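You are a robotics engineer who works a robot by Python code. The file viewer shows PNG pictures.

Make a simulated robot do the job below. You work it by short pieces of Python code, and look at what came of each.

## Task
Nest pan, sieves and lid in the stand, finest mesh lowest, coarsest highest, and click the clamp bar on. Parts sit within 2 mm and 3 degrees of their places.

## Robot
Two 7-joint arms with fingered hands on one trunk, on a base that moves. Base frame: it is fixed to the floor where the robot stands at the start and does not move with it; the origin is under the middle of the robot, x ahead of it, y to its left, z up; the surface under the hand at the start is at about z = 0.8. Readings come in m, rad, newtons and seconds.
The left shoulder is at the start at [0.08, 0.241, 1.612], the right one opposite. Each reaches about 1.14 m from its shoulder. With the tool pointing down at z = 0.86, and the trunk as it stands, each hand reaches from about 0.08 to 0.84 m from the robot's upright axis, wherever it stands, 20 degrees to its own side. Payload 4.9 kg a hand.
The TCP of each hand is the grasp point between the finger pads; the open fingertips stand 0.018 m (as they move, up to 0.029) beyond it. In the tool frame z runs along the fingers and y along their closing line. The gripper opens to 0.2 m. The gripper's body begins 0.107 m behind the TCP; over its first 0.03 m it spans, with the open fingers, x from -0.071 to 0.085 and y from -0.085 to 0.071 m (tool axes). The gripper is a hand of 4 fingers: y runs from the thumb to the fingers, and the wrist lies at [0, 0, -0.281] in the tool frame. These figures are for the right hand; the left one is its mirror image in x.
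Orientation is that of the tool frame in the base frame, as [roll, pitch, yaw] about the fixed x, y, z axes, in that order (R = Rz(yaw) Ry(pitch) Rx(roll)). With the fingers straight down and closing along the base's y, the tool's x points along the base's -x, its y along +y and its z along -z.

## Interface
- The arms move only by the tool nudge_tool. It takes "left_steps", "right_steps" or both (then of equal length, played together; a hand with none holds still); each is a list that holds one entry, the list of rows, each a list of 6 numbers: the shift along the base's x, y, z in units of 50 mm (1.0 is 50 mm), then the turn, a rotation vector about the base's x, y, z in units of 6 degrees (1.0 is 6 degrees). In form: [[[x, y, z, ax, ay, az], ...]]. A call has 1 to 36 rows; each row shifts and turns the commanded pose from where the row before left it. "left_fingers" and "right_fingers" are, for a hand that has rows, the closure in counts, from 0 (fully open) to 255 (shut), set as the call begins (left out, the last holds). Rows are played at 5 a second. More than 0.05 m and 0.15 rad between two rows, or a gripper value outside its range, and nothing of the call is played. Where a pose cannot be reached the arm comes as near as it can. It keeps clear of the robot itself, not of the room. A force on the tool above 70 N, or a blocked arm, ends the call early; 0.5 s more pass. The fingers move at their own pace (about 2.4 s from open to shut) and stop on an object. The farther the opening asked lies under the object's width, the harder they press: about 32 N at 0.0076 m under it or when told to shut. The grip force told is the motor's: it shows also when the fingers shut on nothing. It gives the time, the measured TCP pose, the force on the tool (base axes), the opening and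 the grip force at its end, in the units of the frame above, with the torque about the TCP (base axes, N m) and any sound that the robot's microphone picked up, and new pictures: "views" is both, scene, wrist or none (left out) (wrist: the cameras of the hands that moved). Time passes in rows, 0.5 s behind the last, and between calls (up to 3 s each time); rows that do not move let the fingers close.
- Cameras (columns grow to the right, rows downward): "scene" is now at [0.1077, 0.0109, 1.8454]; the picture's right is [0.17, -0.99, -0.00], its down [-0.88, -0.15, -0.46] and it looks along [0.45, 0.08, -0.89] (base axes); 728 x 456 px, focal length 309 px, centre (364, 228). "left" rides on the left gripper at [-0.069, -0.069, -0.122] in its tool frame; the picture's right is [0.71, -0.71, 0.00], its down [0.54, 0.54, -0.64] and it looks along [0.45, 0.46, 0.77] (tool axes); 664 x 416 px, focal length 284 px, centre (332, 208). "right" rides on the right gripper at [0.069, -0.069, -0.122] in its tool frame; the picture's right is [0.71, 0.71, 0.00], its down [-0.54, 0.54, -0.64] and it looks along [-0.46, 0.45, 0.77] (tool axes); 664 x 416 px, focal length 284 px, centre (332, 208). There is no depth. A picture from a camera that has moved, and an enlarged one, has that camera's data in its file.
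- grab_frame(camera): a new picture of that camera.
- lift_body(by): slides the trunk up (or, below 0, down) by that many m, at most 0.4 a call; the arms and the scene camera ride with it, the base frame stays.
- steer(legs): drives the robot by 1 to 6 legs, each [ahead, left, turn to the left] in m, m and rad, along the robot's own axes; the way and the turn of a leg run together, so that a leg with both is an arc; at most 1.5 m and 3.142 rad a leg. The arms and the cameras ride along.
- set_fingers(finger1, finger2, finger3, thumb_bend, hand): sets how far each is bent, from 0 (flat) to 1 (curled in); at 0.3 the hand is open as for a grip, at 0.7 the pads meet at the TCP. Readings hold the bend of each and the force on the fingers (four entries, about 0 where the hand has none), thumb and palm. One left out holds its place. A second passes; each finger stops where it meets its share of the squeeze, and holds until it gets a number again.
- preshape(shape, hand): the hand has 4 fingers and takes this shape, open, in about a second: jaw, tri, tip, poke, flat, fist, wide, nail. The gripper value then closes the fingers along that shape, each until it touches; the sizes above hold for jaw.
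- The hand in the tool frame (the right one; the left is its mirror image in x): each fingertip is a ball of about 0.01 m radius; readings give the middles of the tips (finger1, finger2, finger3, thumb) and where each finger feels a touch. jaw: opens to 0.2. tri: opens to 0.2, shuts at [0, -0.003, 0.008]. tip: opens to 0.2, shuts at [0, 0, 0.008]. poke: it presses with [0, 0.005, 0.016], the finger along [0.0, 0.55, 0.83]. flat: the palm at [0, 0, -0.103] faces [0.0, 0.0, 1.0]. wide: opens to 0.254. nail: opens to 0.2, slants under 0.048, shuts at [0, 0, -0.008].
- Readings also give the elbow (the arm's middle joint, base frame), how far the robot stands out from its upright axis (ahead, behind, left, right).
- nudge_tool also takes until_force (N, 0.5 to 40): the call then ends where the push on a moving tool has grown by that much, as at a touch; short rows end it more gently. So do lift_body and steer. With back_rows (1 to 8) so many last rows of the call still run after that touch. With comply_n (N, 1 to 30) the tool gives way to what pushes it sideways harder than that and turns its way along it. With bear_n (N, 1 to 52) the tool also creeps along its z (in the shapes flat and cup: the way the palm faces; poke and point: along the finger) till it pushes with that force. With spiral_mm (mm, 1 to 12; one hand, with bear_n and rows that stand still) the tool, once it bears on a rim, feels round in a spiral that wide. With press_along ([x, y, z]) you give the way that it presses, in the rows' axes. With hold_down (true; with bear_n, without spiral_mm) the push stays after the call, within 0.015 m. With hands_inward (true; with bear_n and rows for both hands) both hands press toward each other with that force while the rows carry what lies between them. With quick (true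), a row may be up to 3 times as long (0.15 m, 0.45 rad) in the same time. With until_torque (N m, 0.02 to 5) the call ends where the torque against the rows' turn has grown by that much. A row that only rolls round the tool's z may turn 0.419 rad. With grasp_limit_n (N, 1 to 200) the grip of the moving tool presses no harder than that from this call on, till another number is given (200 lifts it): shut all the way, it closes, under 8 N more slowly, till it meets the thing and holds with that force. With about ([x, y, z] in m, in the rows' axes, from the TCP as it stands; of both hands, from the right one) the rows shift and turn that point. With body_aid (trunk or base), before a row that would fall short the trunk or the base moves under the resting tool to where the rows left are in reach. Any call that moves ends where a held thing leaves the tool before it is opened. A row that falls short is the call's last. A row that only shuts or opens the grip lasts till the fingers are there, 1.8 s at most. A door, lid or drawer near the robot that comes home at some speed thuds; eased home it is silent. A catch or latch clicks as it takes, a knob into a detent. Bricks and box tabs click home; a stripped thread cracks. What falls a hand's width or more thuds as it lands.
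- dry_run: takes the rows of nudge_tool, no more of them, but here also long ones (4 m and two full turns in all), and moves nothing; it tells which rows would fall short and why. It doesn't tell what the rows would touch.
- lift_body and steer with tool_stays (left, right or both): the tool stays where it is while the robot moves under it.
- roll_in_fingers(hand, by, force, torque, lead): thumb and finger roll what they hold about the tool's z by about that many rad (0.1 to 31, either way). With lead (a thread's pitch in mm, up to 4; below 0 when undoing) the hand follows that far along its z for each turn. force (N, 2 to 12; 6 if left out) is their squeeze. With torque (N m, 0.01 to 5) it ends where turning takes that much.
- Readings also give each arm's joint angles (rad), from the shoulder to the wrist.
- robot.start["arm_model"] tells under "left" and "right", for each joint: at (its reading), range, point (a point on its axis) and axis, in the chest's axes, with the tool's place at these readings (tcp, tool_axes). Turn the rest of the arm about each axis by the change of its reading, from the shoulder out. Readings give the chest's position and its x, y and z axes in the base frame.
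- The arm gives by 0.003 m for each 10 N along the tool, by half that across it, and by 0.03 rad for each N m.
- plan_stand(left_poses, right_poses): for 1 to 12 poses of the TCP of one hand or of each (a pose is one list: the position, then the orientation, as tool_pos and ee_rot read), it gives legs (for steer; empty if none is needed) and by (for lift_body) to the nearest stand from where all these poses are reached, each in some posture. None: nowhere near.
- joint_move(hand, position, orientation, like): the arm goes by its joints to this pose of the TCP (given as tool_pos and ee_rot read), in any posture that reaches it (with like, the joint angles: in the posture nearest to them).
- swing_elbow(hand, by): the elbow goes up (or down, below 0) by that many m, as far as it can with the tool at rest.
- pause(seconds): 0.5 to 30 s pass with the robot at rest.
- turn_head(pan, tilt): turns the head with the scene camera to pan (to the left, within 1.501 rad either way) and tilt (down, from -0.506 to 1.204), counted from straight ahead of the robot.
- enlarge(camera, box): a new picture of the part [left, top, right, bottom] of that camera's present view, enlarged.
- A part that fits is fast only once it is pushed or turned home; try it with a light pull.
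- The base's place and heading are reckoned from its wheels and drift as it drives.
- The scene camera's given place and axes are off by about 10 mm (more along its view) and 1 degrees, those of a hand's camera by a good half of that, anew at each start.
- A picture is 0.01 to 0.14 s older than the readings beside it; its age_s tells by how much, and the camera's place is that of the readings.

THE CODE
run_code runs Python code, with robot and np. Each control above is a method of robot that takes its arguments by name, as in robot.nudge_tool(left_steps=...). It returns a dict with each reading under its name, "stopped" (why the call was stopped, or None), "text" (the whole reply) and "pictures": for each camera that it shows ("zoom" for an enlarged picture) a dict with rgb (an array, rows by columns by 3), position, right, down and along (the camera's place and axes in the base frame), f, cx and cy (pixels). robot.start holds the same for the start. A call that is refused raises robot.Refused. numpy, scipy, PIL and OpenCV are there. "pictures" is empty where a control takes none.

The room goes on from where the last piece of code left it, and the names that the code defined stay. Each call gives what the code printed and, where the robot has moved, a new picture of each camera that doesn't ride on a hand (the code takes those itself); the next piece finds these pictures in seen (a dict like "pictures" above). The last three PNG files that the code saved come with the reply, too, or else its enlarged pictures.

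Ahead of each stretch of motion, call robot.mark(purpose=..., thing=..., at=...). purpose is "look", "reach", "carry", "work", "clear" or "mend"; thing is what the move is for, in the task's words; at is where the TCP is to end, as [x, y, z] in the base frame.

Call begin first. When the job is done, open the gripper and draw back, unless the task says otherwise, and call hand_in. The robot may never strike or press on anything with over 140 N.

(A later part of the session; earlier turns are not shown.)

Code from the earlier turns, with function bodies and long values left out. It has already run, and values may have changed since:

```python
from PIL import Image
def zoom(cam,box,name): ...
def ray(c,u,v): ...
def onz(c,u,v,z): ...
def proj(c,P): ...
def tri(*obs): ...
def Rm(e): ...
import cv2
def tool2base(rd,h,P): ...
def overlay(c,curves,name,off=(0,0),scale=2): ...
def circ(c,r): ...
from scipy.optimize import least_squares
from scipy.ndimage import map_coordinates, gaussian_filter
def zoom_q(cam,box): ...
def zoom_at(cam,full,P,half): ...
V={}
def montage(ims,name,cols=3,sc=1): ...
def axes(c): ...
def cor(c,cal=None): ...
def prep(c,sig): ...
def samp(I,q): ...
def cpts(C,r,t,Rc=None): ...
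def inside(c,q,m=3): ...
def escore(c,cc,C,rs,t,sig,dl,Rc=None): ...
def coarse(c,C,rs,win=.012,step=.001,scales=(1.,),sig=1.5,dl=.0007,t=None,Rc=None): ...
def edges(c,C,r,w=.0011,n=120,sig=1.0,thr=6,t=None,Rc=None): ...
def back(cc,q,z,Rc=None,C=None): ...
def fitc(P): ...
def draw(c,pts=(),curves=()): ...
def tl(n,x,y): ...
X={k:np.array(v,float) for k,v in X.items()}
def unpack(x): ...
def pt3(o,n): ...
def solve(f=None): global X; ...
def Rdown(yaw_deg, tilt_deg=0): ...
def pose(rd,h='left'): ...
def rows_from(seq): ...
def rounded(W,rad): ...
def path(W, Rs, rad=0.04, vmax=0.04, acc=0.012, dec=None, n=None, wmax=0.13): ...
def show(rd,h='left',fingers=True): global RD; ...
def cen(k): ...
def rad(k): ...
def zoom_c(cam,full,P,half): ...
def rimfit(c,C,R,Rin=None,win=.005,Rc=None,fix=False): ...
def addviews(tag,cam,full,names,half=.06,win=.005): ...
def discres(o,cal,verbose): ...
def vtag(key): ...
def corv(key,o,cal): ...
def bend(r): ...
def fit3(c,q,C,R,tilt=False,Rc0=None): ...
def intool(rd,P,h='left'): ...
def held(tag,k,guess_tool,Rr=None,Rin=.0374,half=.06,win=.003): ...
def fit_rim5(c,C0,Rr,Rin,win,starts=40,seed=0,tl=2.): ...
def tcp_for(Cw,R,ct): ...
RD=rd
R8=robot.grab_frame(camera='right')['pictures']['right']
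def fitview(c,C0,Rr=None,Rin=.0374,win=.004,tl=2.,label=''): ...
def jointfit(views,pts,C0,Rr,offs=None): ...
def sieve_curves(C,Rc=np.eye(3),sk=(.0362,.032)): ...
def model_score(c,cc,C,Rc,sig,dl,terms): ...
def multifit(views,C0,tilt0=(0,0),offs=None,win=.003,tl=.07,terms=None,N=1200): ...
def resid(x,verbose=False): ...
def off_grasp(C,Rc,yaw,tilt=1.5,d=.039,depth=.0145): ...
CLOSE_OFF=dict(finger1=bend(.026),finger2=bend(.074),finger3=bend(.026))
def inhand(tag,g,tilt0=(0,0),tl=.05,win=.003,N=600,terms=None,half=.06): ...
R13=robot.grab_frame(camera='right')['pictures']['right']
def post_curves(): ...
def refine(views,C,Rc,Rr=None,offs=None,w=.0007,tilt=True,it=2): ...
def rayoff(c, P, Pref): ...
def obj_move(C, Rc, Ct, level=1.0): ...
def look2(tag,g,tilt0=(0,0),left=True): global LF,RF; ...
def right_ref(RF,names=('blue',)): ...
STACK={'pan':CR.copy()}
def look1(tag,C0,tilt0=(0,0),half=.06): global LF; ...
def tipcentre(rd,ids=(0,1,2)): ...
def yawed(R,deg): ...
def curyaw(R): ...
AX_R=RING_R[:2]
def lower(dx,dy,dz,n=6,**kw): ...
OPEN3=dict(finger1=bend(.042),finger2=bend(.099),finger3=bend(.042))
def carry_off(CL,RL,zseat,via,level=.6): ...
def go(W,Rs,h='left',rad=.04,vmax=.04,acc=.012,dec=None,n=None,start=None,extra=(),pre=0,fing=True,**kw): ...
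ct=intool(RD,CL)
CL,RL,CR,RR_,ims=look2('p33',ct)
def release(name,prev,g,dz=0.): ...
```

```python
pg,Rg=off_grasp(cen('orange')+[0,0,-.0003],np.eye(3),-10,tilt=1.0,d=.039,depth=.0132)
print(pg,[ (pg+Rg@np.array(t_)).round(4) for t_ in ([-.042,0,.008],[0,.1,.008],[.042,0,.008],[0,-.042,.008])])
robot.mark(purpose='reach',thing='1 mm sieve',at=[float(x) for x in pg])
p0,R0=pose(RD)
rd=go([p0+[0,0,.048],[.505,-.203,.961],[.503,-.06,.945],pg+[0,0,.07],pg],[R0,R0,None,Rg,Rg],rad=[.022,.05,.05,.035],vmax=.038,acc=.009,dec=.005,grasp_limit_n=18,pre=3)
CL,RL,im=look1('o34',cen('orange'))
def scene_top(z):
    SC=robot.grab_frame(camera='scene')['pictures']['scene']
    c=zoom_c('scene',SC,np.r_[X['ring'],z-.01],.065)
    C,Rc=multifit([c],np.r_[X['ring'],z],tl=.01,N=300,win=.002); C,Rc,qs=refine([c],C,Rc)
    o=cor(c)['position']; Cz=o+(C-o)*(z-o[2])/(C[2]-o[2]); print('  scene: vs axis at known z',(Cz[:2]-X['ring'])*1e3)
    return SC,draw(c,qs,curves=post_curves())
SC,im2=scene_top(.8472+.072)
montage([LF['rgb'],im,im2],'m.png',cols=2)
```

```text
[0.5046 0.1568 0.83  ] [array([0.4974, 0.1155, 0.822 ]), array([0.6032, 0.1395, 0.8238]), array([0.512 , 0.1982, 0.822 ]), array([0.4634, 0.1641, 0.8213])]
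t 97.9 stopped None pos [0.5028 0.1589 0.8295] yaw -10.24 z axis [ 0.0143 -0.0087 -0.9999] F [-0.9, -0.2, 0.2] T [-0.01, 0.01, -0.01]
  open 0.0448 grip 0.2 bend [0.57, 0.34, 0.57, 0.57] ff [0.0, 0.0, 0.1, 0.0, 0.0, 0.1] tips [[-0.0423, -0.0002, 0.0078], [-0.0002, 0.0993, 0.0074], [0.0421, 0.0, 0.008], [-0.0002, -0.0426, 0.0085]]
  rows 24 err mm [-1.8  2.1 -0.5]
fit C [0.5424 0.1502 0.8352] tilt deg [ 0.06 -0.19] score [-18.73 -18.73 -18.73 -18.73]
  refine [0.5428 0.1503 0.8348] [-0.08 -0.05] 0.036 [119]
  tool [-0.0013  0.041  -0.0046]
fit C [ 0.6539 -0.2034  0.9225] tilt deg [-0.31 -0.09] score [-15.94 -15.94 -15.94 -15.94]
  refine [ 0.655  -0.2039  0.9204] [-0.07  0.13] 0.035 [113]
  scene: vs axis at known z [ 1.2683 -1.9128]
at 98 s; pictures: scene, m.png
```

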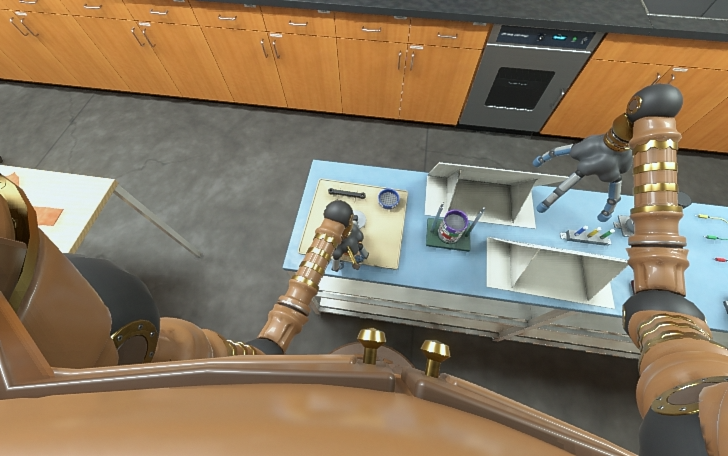

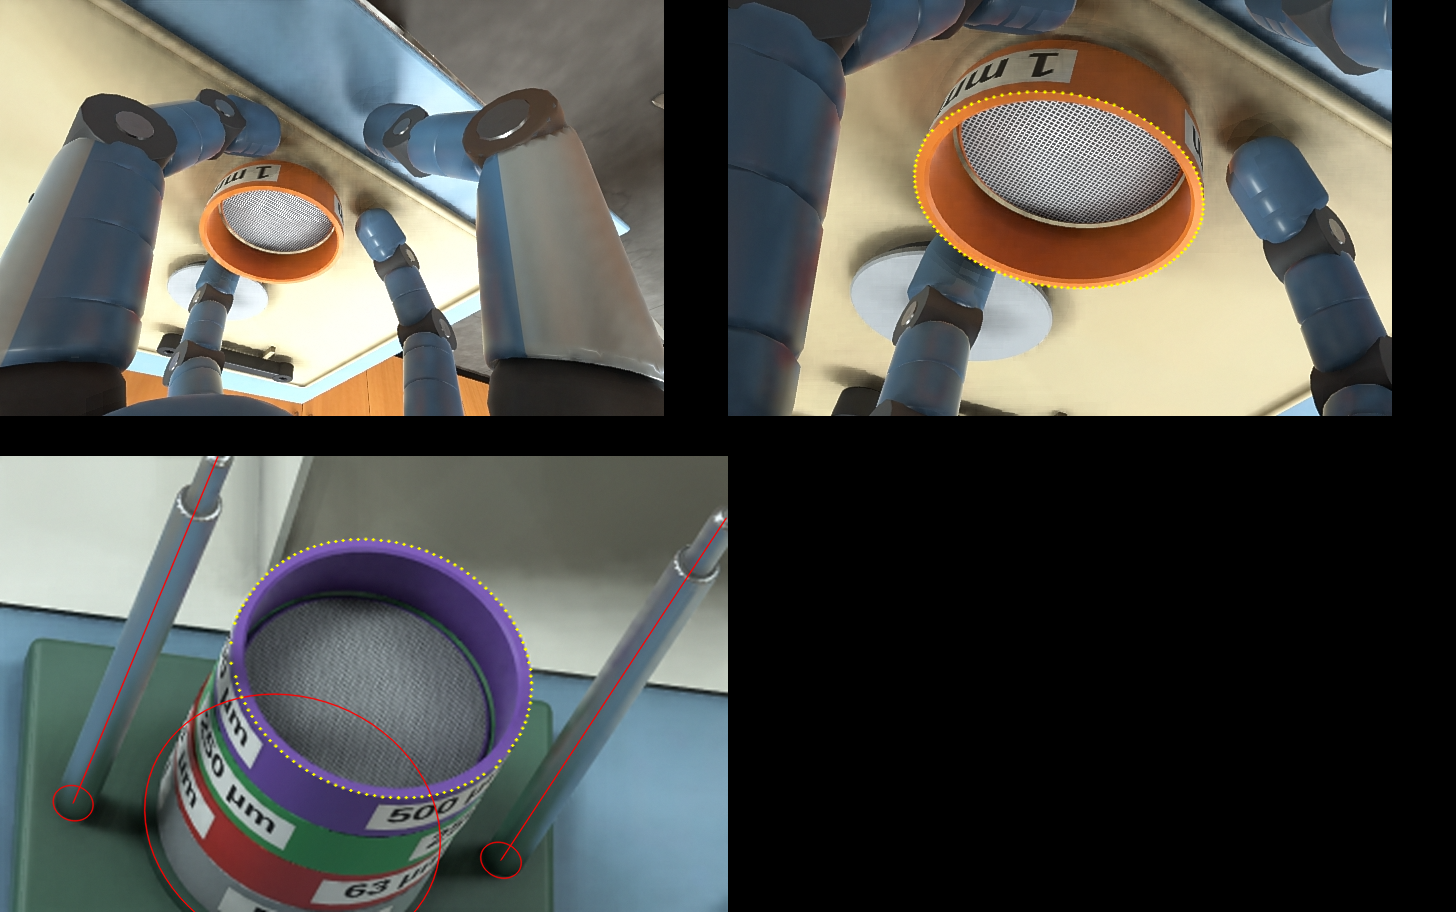

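```python
def rect(c,C,half,res=.0001):
    g=np.arange(-half,half+1e-9,res); xx,yy=np.meshgrid(g,g,indexing='ij')
    P=np.c_[C[0]+xx.ravel(),C[1]+yy.ravel(),np.full(xx.size,C[2])]
    q=proj(cor(c),P).reshape(len(g),len(g),2)
    im=samp(prep(c,.8),q).mean(-1)
    return (gaussian_filter(im,2)-gaussian_filter(im,12)).astype(np.float32)
def shift_between(cref,ccur,C,half=.008,srch=.004):
    a=rect(cref,C,half); b=rect(ccur,C,half+srch)
    m=cv2.matchTemplate(b,a,cv2.TM_CCOEFF_NORMED); i,j=np.unravel_index(m.argmax(),m.shape)
    return np.array([i,j])*.0001-srch,float(m.max())
def scene_offset(SC,pts=None):
    out=[]
    for P in pts or [np.r_[X['pL'],X['zsh']],np.r_[X['pR'],X['zsh']],np.r_[X['pL'],X['zt']],np.r_[X['pR'],X['zt']]]:
        c=zoom_c('scene',SC,P,.05); s,v=shift_between(V['s'],c,P); out.append(s); print('   ',P,s*1e3,round(v,2))
    return np.mean(out,0)
o=scene_offset(SC)
for P in (onz(cor(V['s']),143,170,.817),onz(cor(V['s']),128,385,.817),onz(cor(V['s']),475,420,.817)):
    c=zoom_c('scene',SC,P,.05); print(P,shift_between(V['s'],c,P))
print(o*1e3)
# where the reference picture itself puts the ring
q,f,e=rimfit(V['s0_ring'],cen('ring'),rad('ring'),.0377); print('ring in ref',(f[:2]-X['ring'])*1e3)
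```

```text
[ 0.6527 -0.138   0.992 ] [0.  0.1] 0.91
    [ 0.6566 -0.2659  0.992 ] [-0.2  0.2] 0.77
    [ 0.6527 -0.138   1.0161] [-0.1  0.2] 0.96
    [ 0.6566 -0.2659  1.0161] [-0.1  0.3] 0.9
[ 0.7039 -0.1234  0.817 ] (array([-0.0001,  0.0001]), 0.9718497395515442)
[ 0.5926 -0.1266  0.817 ] (array([-0.0003,  0.0001]), 0.8222665190696716)
[ 0.6035 -0.2797  0.817 ] (array([-0.0001,  0.0002]), 0.9230260252952576)
[-0.1  0.2]
ring in ref [0.0283 0.0143]
at 98 s; pictures: 299_zoom.png, 300_zoom.png, 301_zoom.png
```

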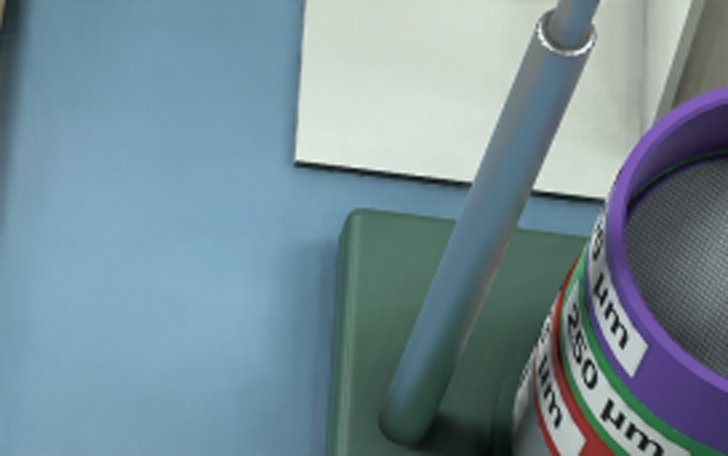

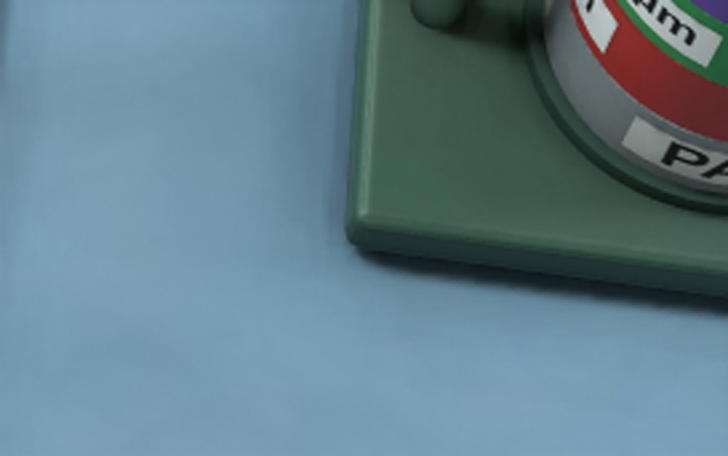

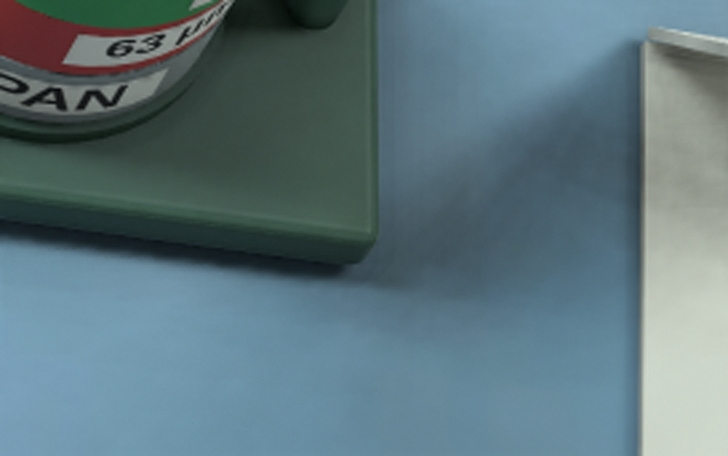

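```python
for key in('r1_ring','r8_ring'):
    q,f,e=rimfit(V[key],cen('ring'),rad('ring'),.0377); print(key,(f-np.r_[X['ring'],rad('ring')])*1e3)
    if key=='r8_ring': RINGOFF=f[:2]-X['ring']
V['r8_full']=R8
RF=robot.grab_frame(camera='right')['pictures']['right']
def right_offset(RF,verbose=True):
    out=[]
    for P in (np.array([.7075,-.2800,.817]),np.array([.6035,-.2797,.817]),np.r_[X['pR'],.817]):
        c=zoom_c('right',RF,P,.04); s,v=shift_between(V['r8_full'],c,P,half=.012)
        if verbose: print('   ',P,s*1e3,round(v,2))
        if v>.7: out.append(s)
    return np.mean(out,0)+RINGOFF
oR=right_offset(RF); print('right frame offset',oR*1e3)
def layers(SC,RF,oS,oR,names,show_=True):
    zt=.8472+.024*(len(names)-1)
    cS=zoom_c('scene',SC,np.r_[X['ring'],(zt+.823)/2],.075+.004*len(names)); cR=zoom_c('right',RF,np.r_[X['ring'],(zt+.823)/2],.075+.005*len(names))
    offs=[np.r_[oS,0],np.r_[oR,0]]; P1=[];P2=[]; res={}
    for k,nm in enumerate(names):
        for lab,z,span in(('bottom',.8232+.024*k,1.35),)+((('rim',zt,np.pi),) if k==len(names)-1 else ()):
            C=np.r_[X['ring'],z]
            def sc(p):
                return -sum(model_score(c,cor(c),C+o+np.array([p[0],p[1],0])/1e3,np.eye(3),1.,.0003,[(.0409,0,-span,span,70,1)]) for c,o in zip((cS,cR),offs))
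            g=[(sc((a,b)),a,b) for a in np.arange(-2.5,2.6,.33) for b in np.arange(-2.5,2.6,.33)]
            _,a,b=min(g); C=C+np.array([a,b,0])/1e3
            qs=[]
            for c,o in zip((cS,cR),offs):
                a0=np.arctan2(*(cor(c)['position'][:2]-C[:2])[::-1]); qs.append(edges(c,C+o,.0409,w=.0007,sig=1.,t=a0+np.linspace(-span,span,70)))
            f=lambda p:np.concatenate([np.hypot(*(back(cor(c),q,p[2])[:,:2]-p[:2]-o[:2]).T)-.0409 for c,q,o in zip((cS,cR),qs,offs)]+[[(p[2]-z)*.3]])
            s=least_squares(f,C,loss='cauchy',f_scale=.00015,x_scale=.001)
            d=(s.x-np.r_[X['ring'],z])*1e3; res[nm,lab]=d
            print(nm,lab,'off mm',d.round(2),'radial',np.hypot(*d[:2]).round(2),'res',(np.median(np.abs(s.fun))*1e3).round(2))
            P1.append(qs[0]);P2.append(qs[1])
    return res,[draw(cS,P1),draw(cR,P2)]
res,ims=layers(SC,RF,o,oR,['pan','red','green','purple'])
montage(ims,'m.png',cols=2,sc=1.4)
```

```text
r1_ring [-0.4802  1.6191  0.0865]
r8_ring [ 0.7221 -1.3275 -0.0523]
    [ 0.7075 -0.28    0.817 ] [ 0.5 -0.2] 0.46
    [ 0.6035 -0.2797  0.817 ] [-0.1 -1.7] 0.48
    [ 0.6566 -0.2659  0.817 ] [-0.3 -1.1] 0.34
numpy/_core/fromnumeric.py:3860: RuntimeWarning: Mean of empty slice.
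  return _methods._mean(a, axis=axis, dtype=dtype,
numpy/_core/_methods.py:144: RuntimeWarning: invalid value encountered in scalar divide
  ret = ret.dtype.type(ret / rcount)
right frame offset [nan nan]
pan bottom off mm [-2.34 -2.3  -0.15] radial 3.28 res 0.28
red bottom off mm [-2.69 -2.6   0.01] radial 3.74 res 0.27
green bottom off mm [-2.17 -2.75  0.09] radial 3.5 res 0.17
purple bottom off mm [-2.58 -2.69 -0.09] radial 3.73 res 0.23
purple rim off mm [-2.69 -2.57 -0.13] radial 3.73 res 0.12
at 98 s; pictures: none, as the robot has not moved
```

```python
def right_offset(RF):
    c=zoom_c('right',RF,cen('ring')+[0,-.02,0],.055); C=cen('ring')+[.0007,-.0014,0]
    a0=np.arctan2(*(cor(c)['position'][:2]-C[:2])[::-1])
    q=edges(c,C,.0439,w=.0011,sig=1.,t=a0+np.linspace(-1.35,1.35,90),thr=2)
    P=back(cor(c),q,C[2]); s=least_squares(lambda p:np.hypot(*(P[:,:2]-p).T)-.0439,C[:2],loss='cauchy',f_scale=.00015,x_scale=.001)
    print('right ring arc',(s.x-X['ring'])*1e3,len(q),np.median(np.abs(s.fun))*1e3)
    return s.x-X['ring'],draw(c,[q])
oR2,im3=right_offset(RF)
oR=np.array([.00068,-.0014])
res,ims=layers(SC,RF,o,oR,['pan','red','green','purple'])
montage(ims+[im3],'m.png',cols=2,sc=1.3)
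```

```text
right ring arc [ 0.6015 -1.4431] 82 0.06546253842783928
pan bottom off mm [-0.22 -0.61  0.44] radial 0.64 res 0.08
red bottom off mm [1.15 0.26 0.39] radial 1.18 res 0.22
green bottom off mm [ 0.85 -2.54 -0.5 ] radial 2.68 res 0.16
purple bottom off mm [0.45 2.26 0.27] radial 2.3 res 0.2
purple rim off mm [ 0.94 -1.76  0.53] radial 2.0 res 0.08
at 98 s; pictures: m.png
```

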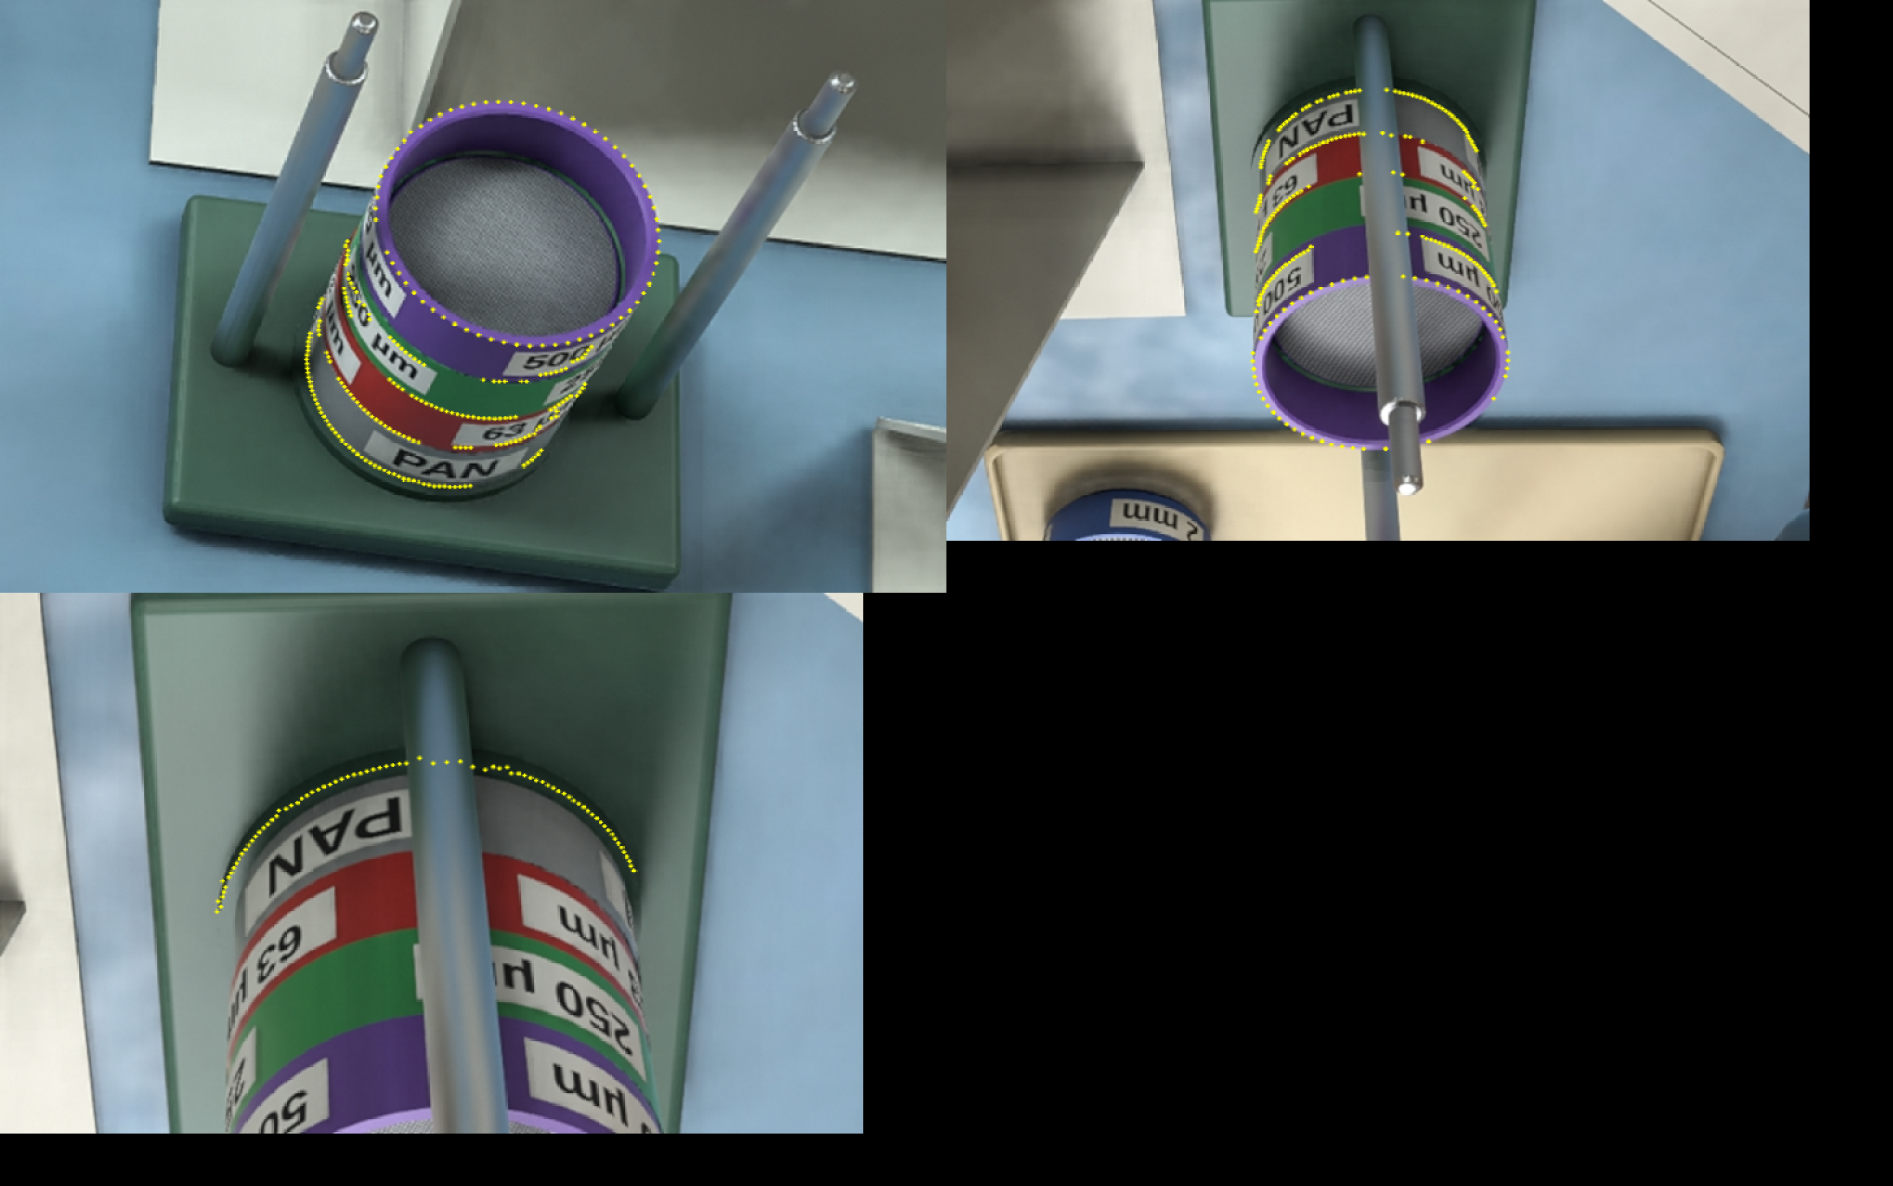

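```python
BIAS_R=np.array([.0002,-.00055,.0003]); AX_R=np.array([.6552,-.2037])
rd=show(robot.set_fingers(hand='left',**CLOSE_OFF))
rd=show(robot.pause(seconds=1.0))
tc=tipcentre(rd);print(tc)
p,R=pose(RD)
CL,RL,im=look1('o35',p+R@np.array([tc[0]-.0005,tc[1],-.0055]))
Image.fromarray(im).save('m.png')
```

```text
t 99.8 stopped None pos [0.5024 0.1577 0.8285] yaw -10.24 z axis [ 0.0143 -0.0087 -0.9999] F [-0.5, -0.8, 0.1] T [0.0, 0.02, -0.01]
  open 0.0334 grip 5.3 bend [0.65, 0.39, 0.65, 0.57] ff [3.4, 4.4, 3.0, 0.1, 0.0, 0.0] tips [[-0.0233, 0.0002, 0.0067], [-0.0002, 0.0881, 0.0097], [0.0232, -0.0002, 0.0072], [-0.0002, -0.0426, 0.0085]]
  > left_mean force: [0.12, -0.14, 0.0]
  > left_touch: [[-0.0207, 0.0044, 0.0073], [0.0, 0.0801, 0.0091], [0.0183, 0.0043, 0.0072], -]
  > right_mean force: [-0.14, 0.04, 0.06]
t 100.8 stopped None pos [0.5023 0.1577 0.8286] yaw -10.24 z axis [ 0.0143 -0.0087 -0.9999] F [0.0, 0.4, -0.6] T [-0.02, 0.0, -0.01]
  open 0.0334 grip 5.5 bend [0.65, 0.39, 0.65, 0.57] ff [3.3, 4.4, 2.8, 0.0, 0.0, 0.0] tips [[-0.0233, 0.0002, 0.0067], [-0.0002, 0.0881, 0.0097], [0.0232, -0.0002, 0.0072], [-0.0002, -0.0426, 0.0085]]
  > left_mean force: [-0.06, -0.13, 0.14]
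  > left_touch: [[-0.0213, 0.0055, 0.0065], [0.0003, 0.0793, 0.0092], [0.0189, 0.0046, 0.0069], -]
  > right_mean force: [0.24, -0.19, 0.2]
[0.0003 0.041  0.0471]
fit C [0.5413 0.1482 0.8362] tilt deg [ 0.6  -0.15] score [-18.09 -18.09 -18.09 -18.09]
  refine [0.5415 0.1482 0.836 ] [0.45 0.11] 0.052 [119]
  tool [-0.0024  0.0404 -0.0067]
at 101 s; pictures: scene, m.png
```

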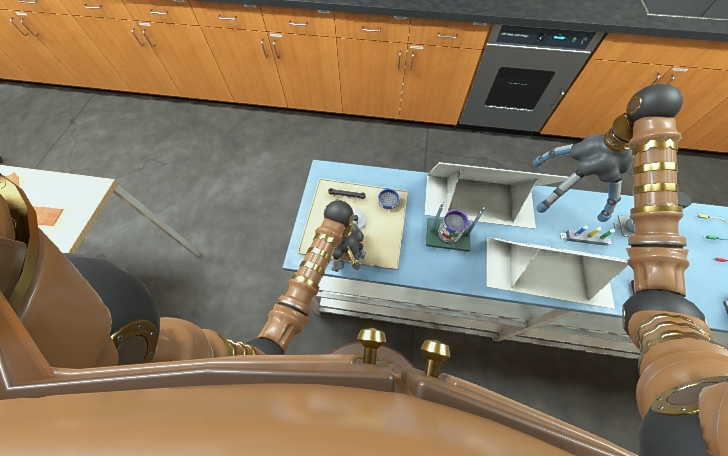

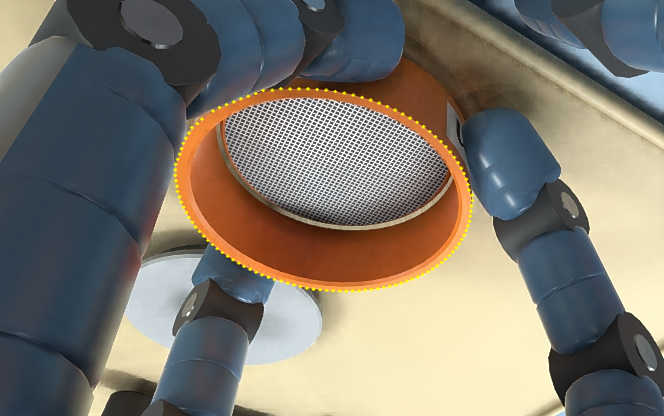

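```python
robot.mark(purpose='carry',thing='1 mm sieve',at=[.614,-.2,.937])
STACK['purple']=STACK['purple']+BIAS_R
ct=carry_off(CL,RL,.9438,[[.543,-.04]],level=.7)
CL,RL,CR,RR_,ims=look2('o36',ct); CR=CR+BIAS_R
print('vs purple (right cam)',(CR-STACK['purple'])*1e3,'vs ring',(CR[:2]-AX_R)*1e3, 'cam',RF['position']-R13['position'])
montage(ims,'m.png',cols=2)
```

```text
t 106.0 stopped None pos [ 0.6153 -0.2028  0.951 ] yaw 1.62 z axis [ 0.0117 -0.0047 -0.9999] F [0.4, 1.0, -0.1] T [-0.02, 0.0, 0.01]
  open 0.0334 grip 5.6 bend [0.65, 0.39, 0.65, 0.57] ff [3.4, 4.5, 2.9, 0.0, 0.0, 0.0] tips [[-0.0233, 0.0002, 0.0067], [-0.0002, 0.0881, 0.0097], [0.0232, -0.0002, 0.0072], [-0.0002, -0.0426, 0.0085]]
  > left_touch: [[-0.0208, 0.0057, 0.0065], [-0.0004, 0.0815, 0.0096], [0.0187, 0.005, 0.0071], -]
  rows 24 err mm [ 1.4 -1.7  2.2]
fit C [ 0.6557 -0.2045  0.9556] tilt deg [0.32 0.06] score [-19.95 -19.95 -19.95 -19.95]
  refine [ 0.656  -0.2045  0.9552] [0.17 0.28] 0.042 [120]
  tool [-0.0028  0.0407 -0.0038]
fit C [ 0.6562 -0.2066  0.9574] tilt deg [0.75 0.35] score [-19.27 -19.27 -19.27 -19.27]
  refine [ 0.6561 -0.2066  0.9573] [0.25 0.37] 0.047 [112]
vs purple (right cam) [ 0.2079 -1.685  37.944 ] vs ring [ 1.0826 -3.4502] cam [0.0001 0.0001 0.    ]
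at 106 s; pictures: scene, m.png
```

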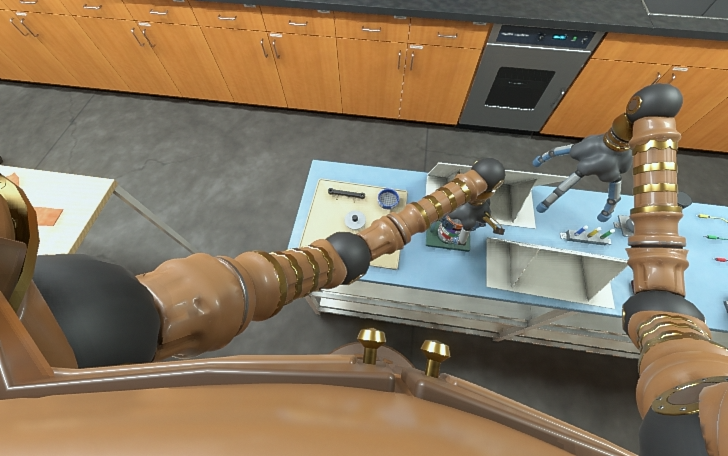

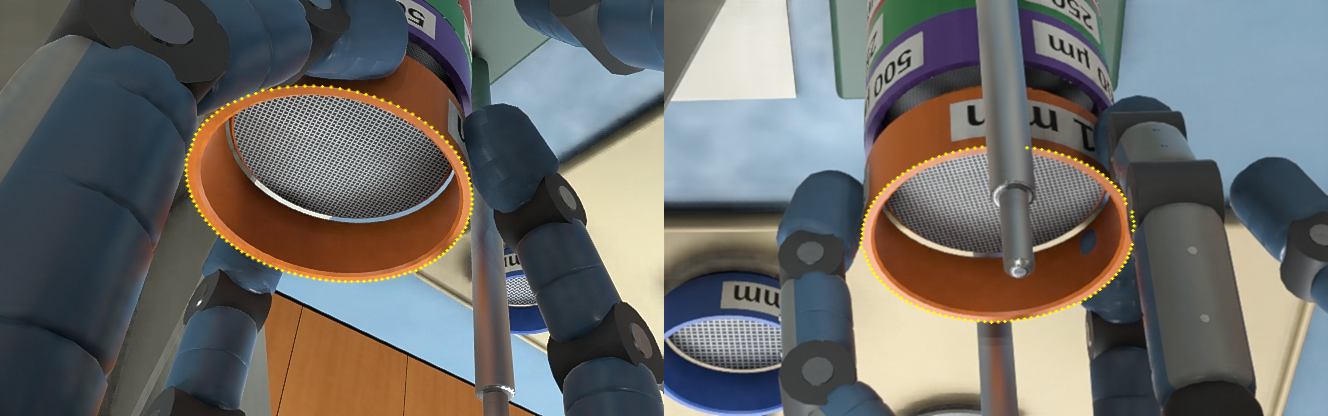

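```python
ct=np.array([-.0025,.0405,-.0055])
def lower_rows(dx,dy,dz,n=6):
    fr=np.diff(np.sin(np.linspace(0,np.pi/2,n+1))); fx=np.zeros(n); fx[:2]=.5
    return [[float(dx*a/.05),float(dy*a/.05),float(dz*b/.05),0,0,0] for a,b in zip(fx,fr)]
rows=lower_rows(-.0003,.0023,-.0128)+[[-.0005/.05,.001/.05,0,0,0,0]]*2
rd=show(robot.nudge_tool(left_steps=[rows]))
CL,RL,CR,RR_,ims=look2('o37',ct); CR=CR+BIAS_R
print('vs purple (right cam)',(CR-STACK['purple'])*1e3,'vs ring',(CR[:2]-AX_R)*1e3, 'cam',RF['position']-R13['position'])
montage(ims,'m.png',cols=2)
```

```text
t 108.2 stopped stopped in row 8 (left hand): the held thing left the tool; the commanded pose is now the measured one pos [ 0.6153 -0.1987  0.9382] yaw 1.68 z axis [ 0.0158 -0.0055 -0.9999] F [0.1, -0.4, 0.1] T [0.01, 0.04, 0.01]
  open 0.0409 grip 1.4 bend [0.59, 0.4, 0.63, 0.57] ff [1.3, 1.6, 0.0, 0.0, 0.2, 0.1] tips [[-0.0361, 0.0015, 0.0111], [-0.0001, 0.0845, 0.0081], [0.0281, 0.0002, 0.0088], [-0.0002, -0.0426, 0.0085]]
  > left_touch: [[-0.0322, 0.0056, 0.0108], [-0.0004, 0.0768, 0.0092], -, -]
  > stopped in row 8 (left hand): the held thing left the tool; the commanded pose is now the measured one
fit C [ 0.6514 -0.2041  0.9409] tilt deg [ 1.95 -0.42] score [-16.11 -16.11 -15.43 -15.4 ]
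  refine [ 0.6522 -0.2034  0.9399] [ 1.69 -1.32] 0.126 [87]
  tool [-0.0057  0.0368 -0.001 ]
fit C [ 0.652  -0.2084  0.9448] tilt deg [ 0.36 -2.06] score [-15.84 -15.84 -15.84 -15.84]
  refine [ 0.6518 -0.2088  0.9451] [-0.23 -1.96] 0.06 [101]
vs purple (right cam) [-4.0479 -3.8819 25.705 ] vs ring [-3.1732 -5.6472] cam [-0.0001  0.0002  0.0003]
at 108 s; pictures: scene, m.png
```

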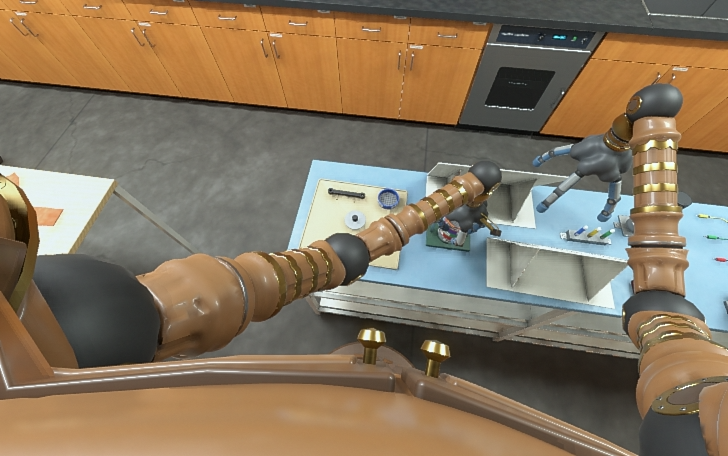

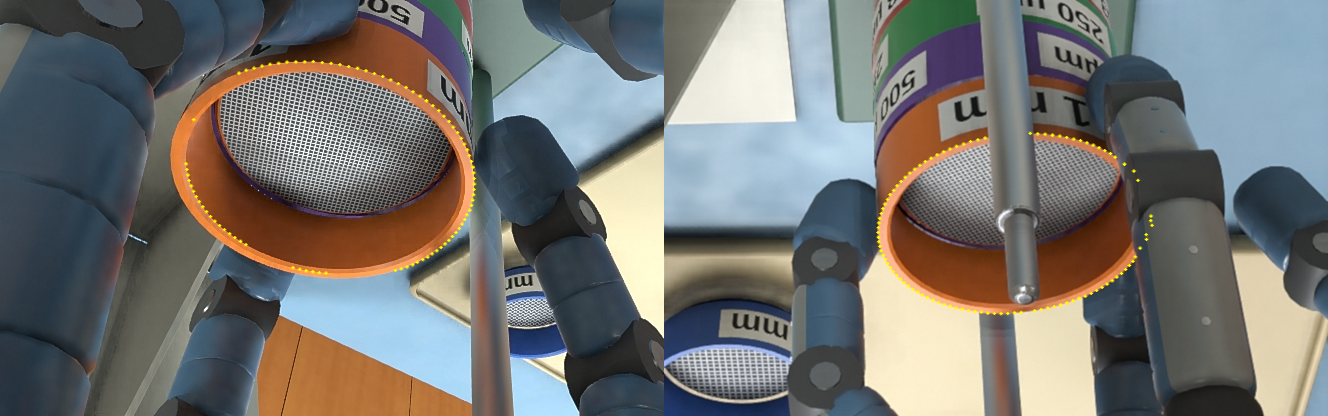

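```python
robot.mark(purpose='mend',thing='1 mm sieve',at=[float(x) for x in pose(RD)[0]])
rd=show(robot.set_fingers(hand='left',finger1=bend(.048),finger2=bend(.099),finger3=bend(.042)))
CL,RL,CR,RR_,ims=look2('o38',[-.007,.037,-.005]); CR=CR+BIAS_R
print('vs purple (right cam)',(CR-STACK['purple'])*1e3,'vs ring',(CR[:2]-AX_R)*1e3)
cR=zoom_c('right',RF,np.r_[X['ring'],.885],.1); cL=zoom_c('left',LF,np.r_[X['ring'],.885],.075)
montage(ims+[cL['rgb'],cR['rgb']],'m.png',cols=2,sc=1.3)
```

```text
t 109.8 stopped None pos [ 0.6154 -0.1987  0.9384] yaw 1.68 z axis [ 0.0158 -0.0055 -0.9999] F [-0.5, -0.3, -0.9] T [0.02, 0.02, 0.01]
  open 0.0531 grip 0.1 bend [0.52, 0.34, 0.57, 0.57] ff [0.1, 0.0, 0.0, 0.1, 0.0, 0.0] tips [[-0.0544, 0.0, 0.0102], [0.0003, 0.0986, 0.0079], [0.0426, 0.0005, 0.0083], [-0.0002, -0.0426, 0.0085]]
  > left_mean force: [0.23, -0.04, -0.18]
  > right_mean force: [-0.21, 0.02, -0.18]
fit C [ 0.6502 -0.2064  0.9438] tilt deg [-0.05  0.03] score [-18.79 -18.79 -18.79 -18.79]
  refine [ 0.6506 -0.2062  0.9432] [-0.07  0.03] 0.034 [120]
  tool [-0.0085  0.0351 -0.0042]
fit C [ 0.6529 -0.2087  0.9442] tilt deg [0.12 0.09] score [-16.99 -16.99 -16.99 -16.99]
  refine [ 0.6528 -0.2078  0.9434] [-0.04  0.04] 0.053 [112]
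vs purple (right cam) [-3.0835 -2.9155 24.0124] vs ring [-2.2088 -4.6808]
at 110 s; pictures: scene, m.png
```

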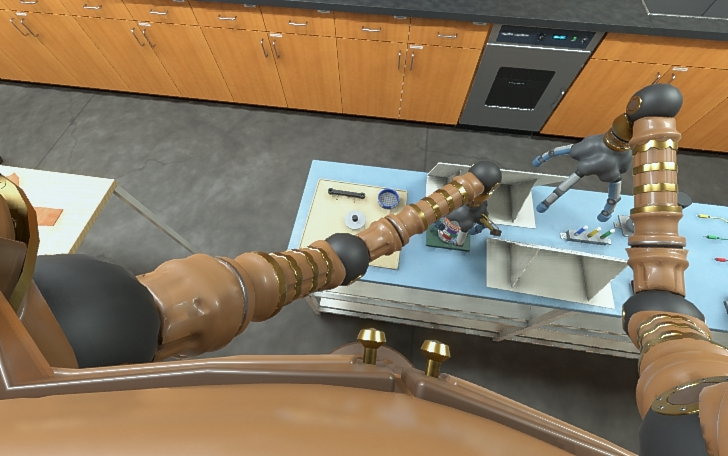

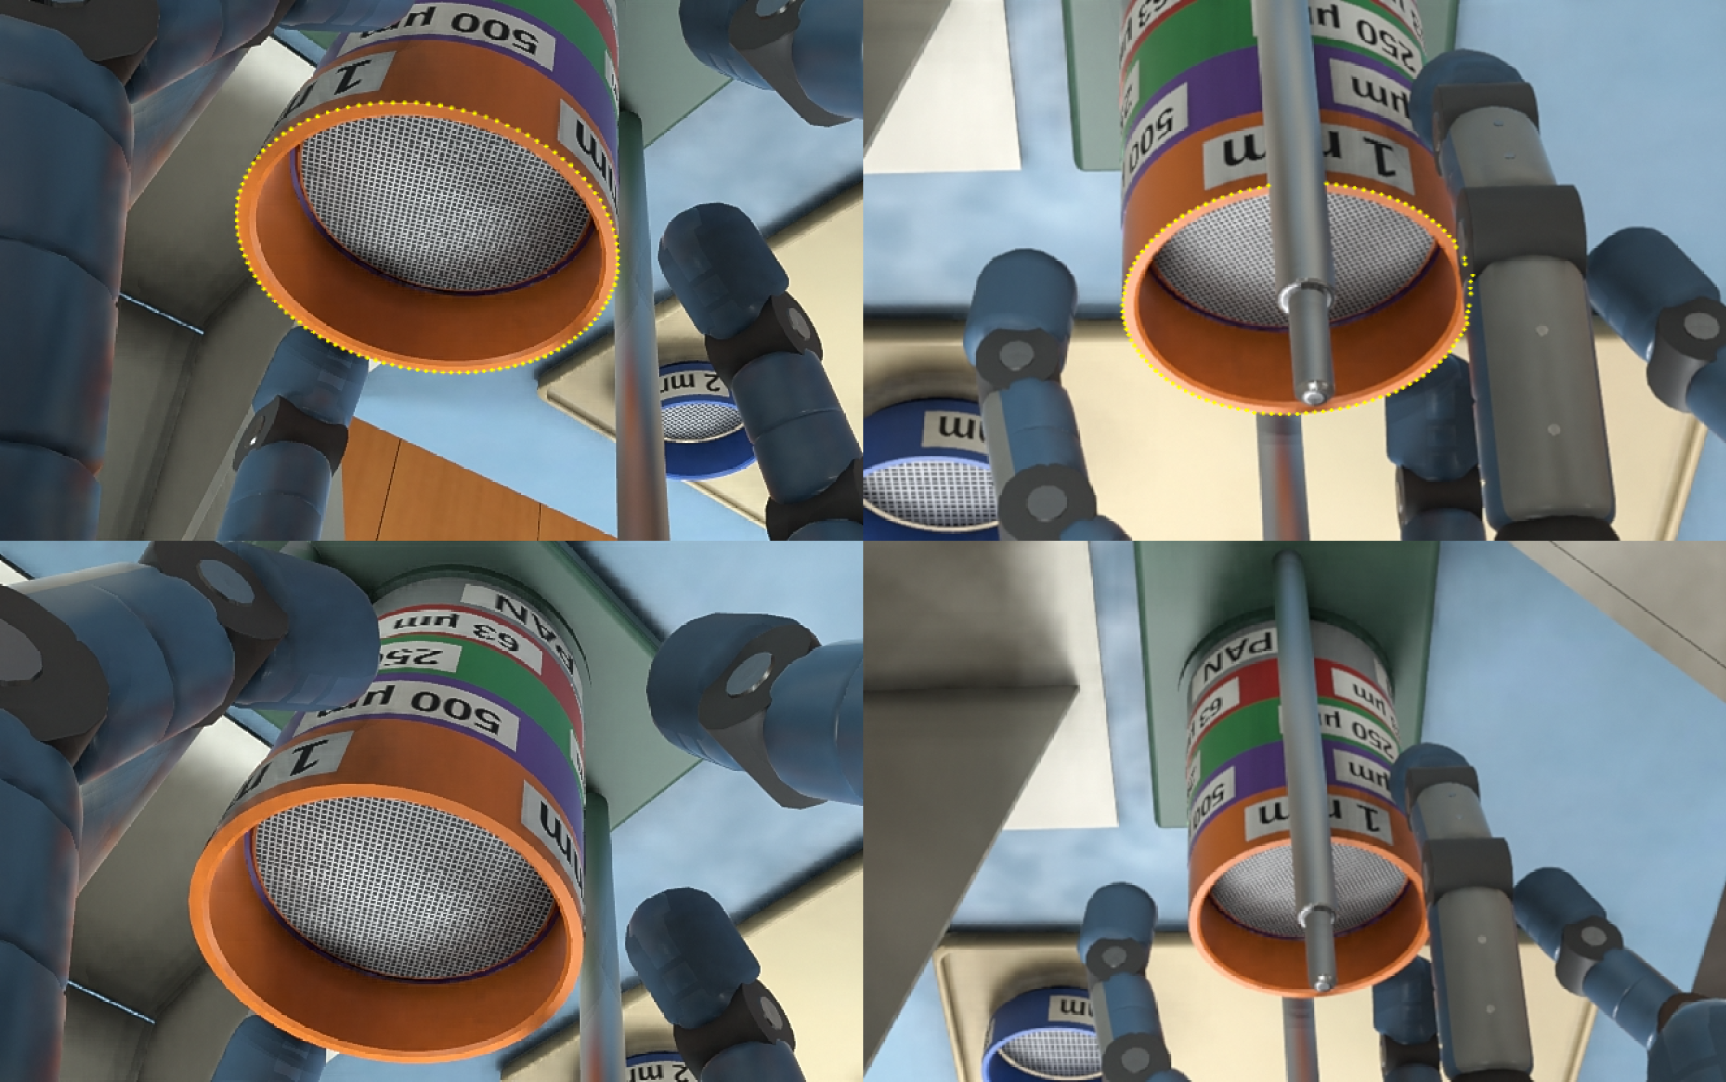

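```python
def colscore(rgb,nm):
    r,g,b=[rgb[...,i] for i in range(3)]; s=r+g+b+30
    return {'red':(r-g)/s*3-abs(g-b)/s*6,'green':(g-np.maximum(r,b))/s*4,'purple':(np.minimum(r+15,b)-g)/s*5,'orange':(g-b)/s*5+(r-g)/s*0,'blue':(b-r)/s*2.5-(r-g>0)*0.,'pan':1-(g-r)/s*10}[nm]
PITCH=.0241
def bottom_pts(c,nm,k,C,span=1.3,n=70):
    cc=cor(c); I=prep(c,.7); a0=np.arctan2(*(cc['position'][:2]-C[:2])[::-1]); t=a0+np.linspace(-span,span,n)
    dz=np.linspace(.0085,-.0085,120); out=[]
    for ti in t:
        P=np.c_[np.full(120,C[0]+.0409*np.cos(ti)),np.full(120,C[1]+.0409*np.sin(ti)),C[2]+dz]
        q=proj(cc,P); col=samp(I,q); s=colscore(col,nm)
        if not inside(c,q).all(): continue
        if nm=='pan': s=np.clip(s,0,1)
        thr={'pan':.55}.get(nm,max(.3,.5*np.percentile(s,92)))
        m=np.where(s>thr)[0]
        if len(m)<6 or m[-1]>112: continue
        j=m[-1]
        if nm=='pan':
            bad=np.where(s[20:]<thr)[0]
            if not len(bad): continue
            j=bad[0]+19
        f=(s[j]-thr)/max(s[j]-s[j+1],1e-6); out.append(q[j]+np.clip(f,0,1)*(q[j+1]-q[j]))
    return np.array(out).reshape(-1,2)
def layer_fit(views,offs,names,guess=None,verbose=True):
    res={};pts=[[] for _ in views]
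    for k,nm in enumerate(names):
        z=.8232+PITCH*k; C=np.r_[X['ring']+(np.array(guess[k])/1e3 if guess is not None else 0),z]
        for it in range(2):
            qs=[bottom_pts(c,nm,k,C+np.r_[o[:2],o[2] if len(o)>2 else 0]) for c,o in zip(views,offs)]
            Ps=[back(cor(c),q,z+(o[2] if len(o)>2 else 0))[:,:2]-o[:2] for c,q,o in zip(views,qs,offs)]
            def fit(P): return least_squares(lambda p:np.hypot(*(P-p).T)-.0409,C[:2],loss='cauchy',f_scale=.00015,x_scale=.001)
            s=fit(np.concatenate(Ps)); C=np.r_[s.x,z]
        d=(s.x-X['ring'])*1e3; res[nm]=d
        if verbose: print('%-7s'%nm,'off',d.round(2),'radial',np.hypot(*d).round(2),'res',(np.median(np.abs(s.fun))*1e3).round(2),'single',[((fit(P).x-X['ring'])*1e3).round(2).tolist() if len(P)>8 else None for P in Ps])
        for a,q in zip(pts,qs): a.append(q)
    return res,[draw(c,p) for c,p in zip(views,pts)]
offL=np.r_[CL[:2]-(CR[:2]-AX_R)-X['ring'],CL[2]-(.8232+5*PITCH)]; print(offL)
cR=zoom_c('right',RF,np.r_[X['ring'],.875],.07); cL=zoom_c('left',LF,np.r_[X['ring'],.885],.07)
res,ims=layer_fit([cR,cL],[oR,offL],['pan','red','green','purple','orange'],guess=[(-.5,-.9),(-1,-1.8),(-1.3,-2.8),(-1.8,-3.7),(-2.2,-4.7)])
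montage(ims,'m.png',cols=2,sc=1.4)
```

```text
[-0.0017  0.0008 -0.0005]
pan     off [-0.88 -0.48] radial 1.0 res 0.08 single [[-0.85, -0.41], [-0.83, -0.66]]
red     off [-1.09 -0.9 ] radial 1.41 res 0.11 single [[-1.08, -0.85], [-0.63, -1.75]]
green   off [-1.63 -1.79] radial 2.42 res 0.07 single [[-1.65, -1.77], [-1.1, -2.7]]
purple  off [-2.02 -2.76] radial 3.42 res 0.08 single [[-2.08, -2.76], [-1.41, -3.64]]
orange  off [-2.38 -3.87] radial 4.54 res 0.15 single [[-2.38, -3.82], [-1.9, -4.51]]
at 110 s; pictures: m.png
```

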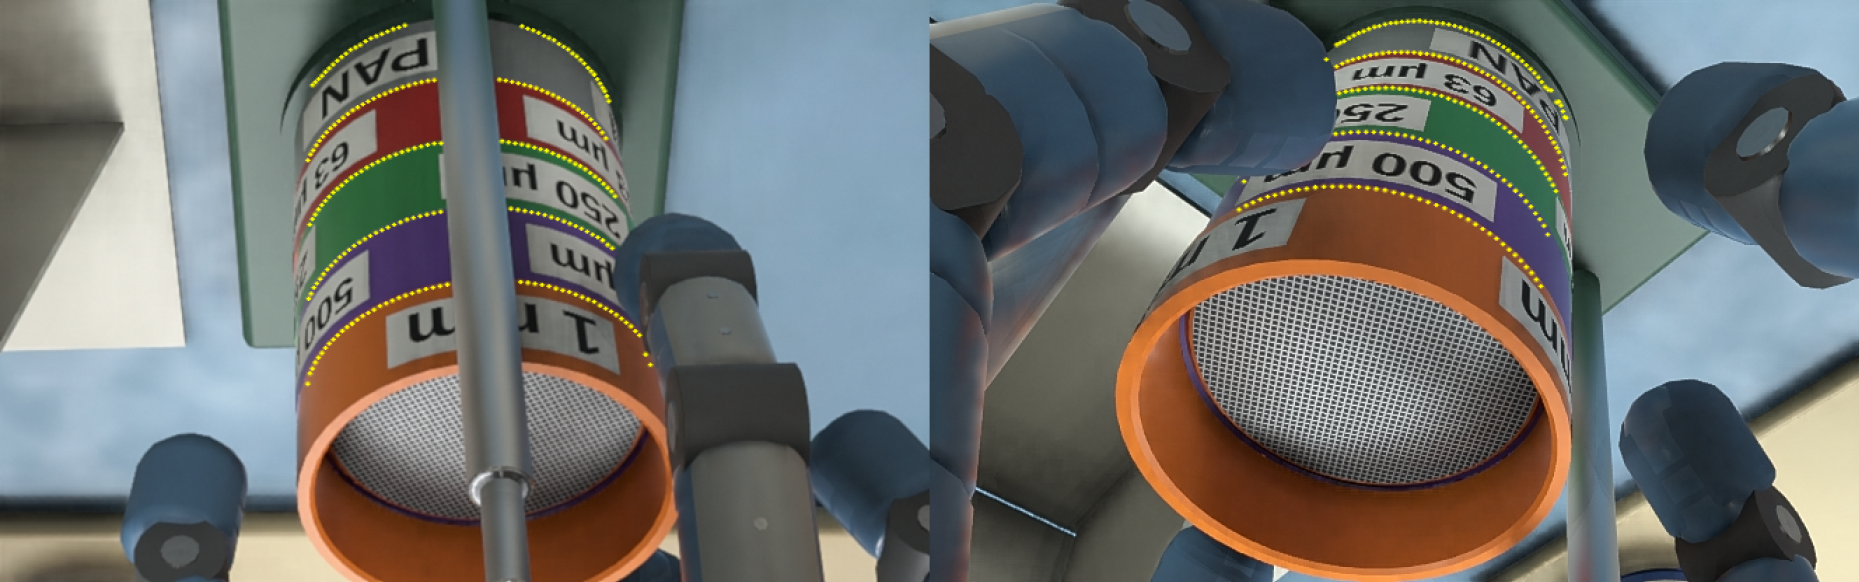

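```python
robot.mark(purpose='mend',thing='sieve stack',at=[.618,-.19,.9195])
m=np.array([np.sin(np.radians(19)),np.cos(np.radians(19)),0])
rows=[[-.0004/.05,-.0006/.05,dz/.05,0,0,0] for dz in(-.003,-.006)]+[[0,0,dz/.05,0,0,0] for dz in(-.006,-.003,-.001)]+[list(m*.002/.05)+[0,0,0]]*4+[[0]*6]*3
rd=show(robot.nudge_tool(left_steps=[[[float(x) for x in r] for r in rows]],grasp_limit_n=18))
def measure_stack(names,guess=None):
    global RF
    RF=robot.grab_frame(camera='right')['pictures']['right']
    cR=zoom_c('right',RF,np.r_[X['ring'],.8232+.012*len(names)],.02+.011*len(names))
    res,ims=layer_fit([cR],[oR],names,guess=guess,verbose=False)
    for k,nm in enumerate(names):
        if k: res[nm]=res[nm]+[0,-.8]
        print('%-7s'%nm,res[nm].round(2),np.hypot(*res[nm]).round(2))
    print('cam',RF['position']-R13['position'])
    return res,ims[0]
res,im=measure_stack(['pan','red','green','purple','orange'])
LF=robot.grab_frame(camera='left')['pictures']['left']
montage([im,LF['rgb']],'m.png',cols=2,sc=1.2)
```

```text
t 112.3 stopped None pos [ 0.6184 -0.1924  0.9192] yaw 1.68 z axis [ 0.0158 -0.0055 -0.9999] F [-0.5, 0.1, -0.1] T [-0.01, -0.03, -0.03]
  open 0.0504 grip 0.0 bend [0.54, 0.34, 0.57, 0.57] ff [0.0, 0.0, 0.1, 0.1, 0.1, 0.1] tips [[-0.0494, -0.0004, 0.0093], [-0.0001, 0.0999, 0.0087], [0.0426, 0.0005, 0.0083], [-0.0002, -0.0426, 0.0085]]
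  > left_mean force: [0.38, -0.09, 0.09]
  > right_mean force: [0.2, -0.03, 0.22]
pan     [-0.79 -0.36] 0.87
red     [-1.06 -1.61] 1.93
green   [-1.63 -2.47] 2.96
purple  [-2.11 -3.49] 4.08
orange  [-2.53 -4.62] 5.27
cam [0.     0.0001 0.0001]
at 112 s; pictures: scene, m.png
```

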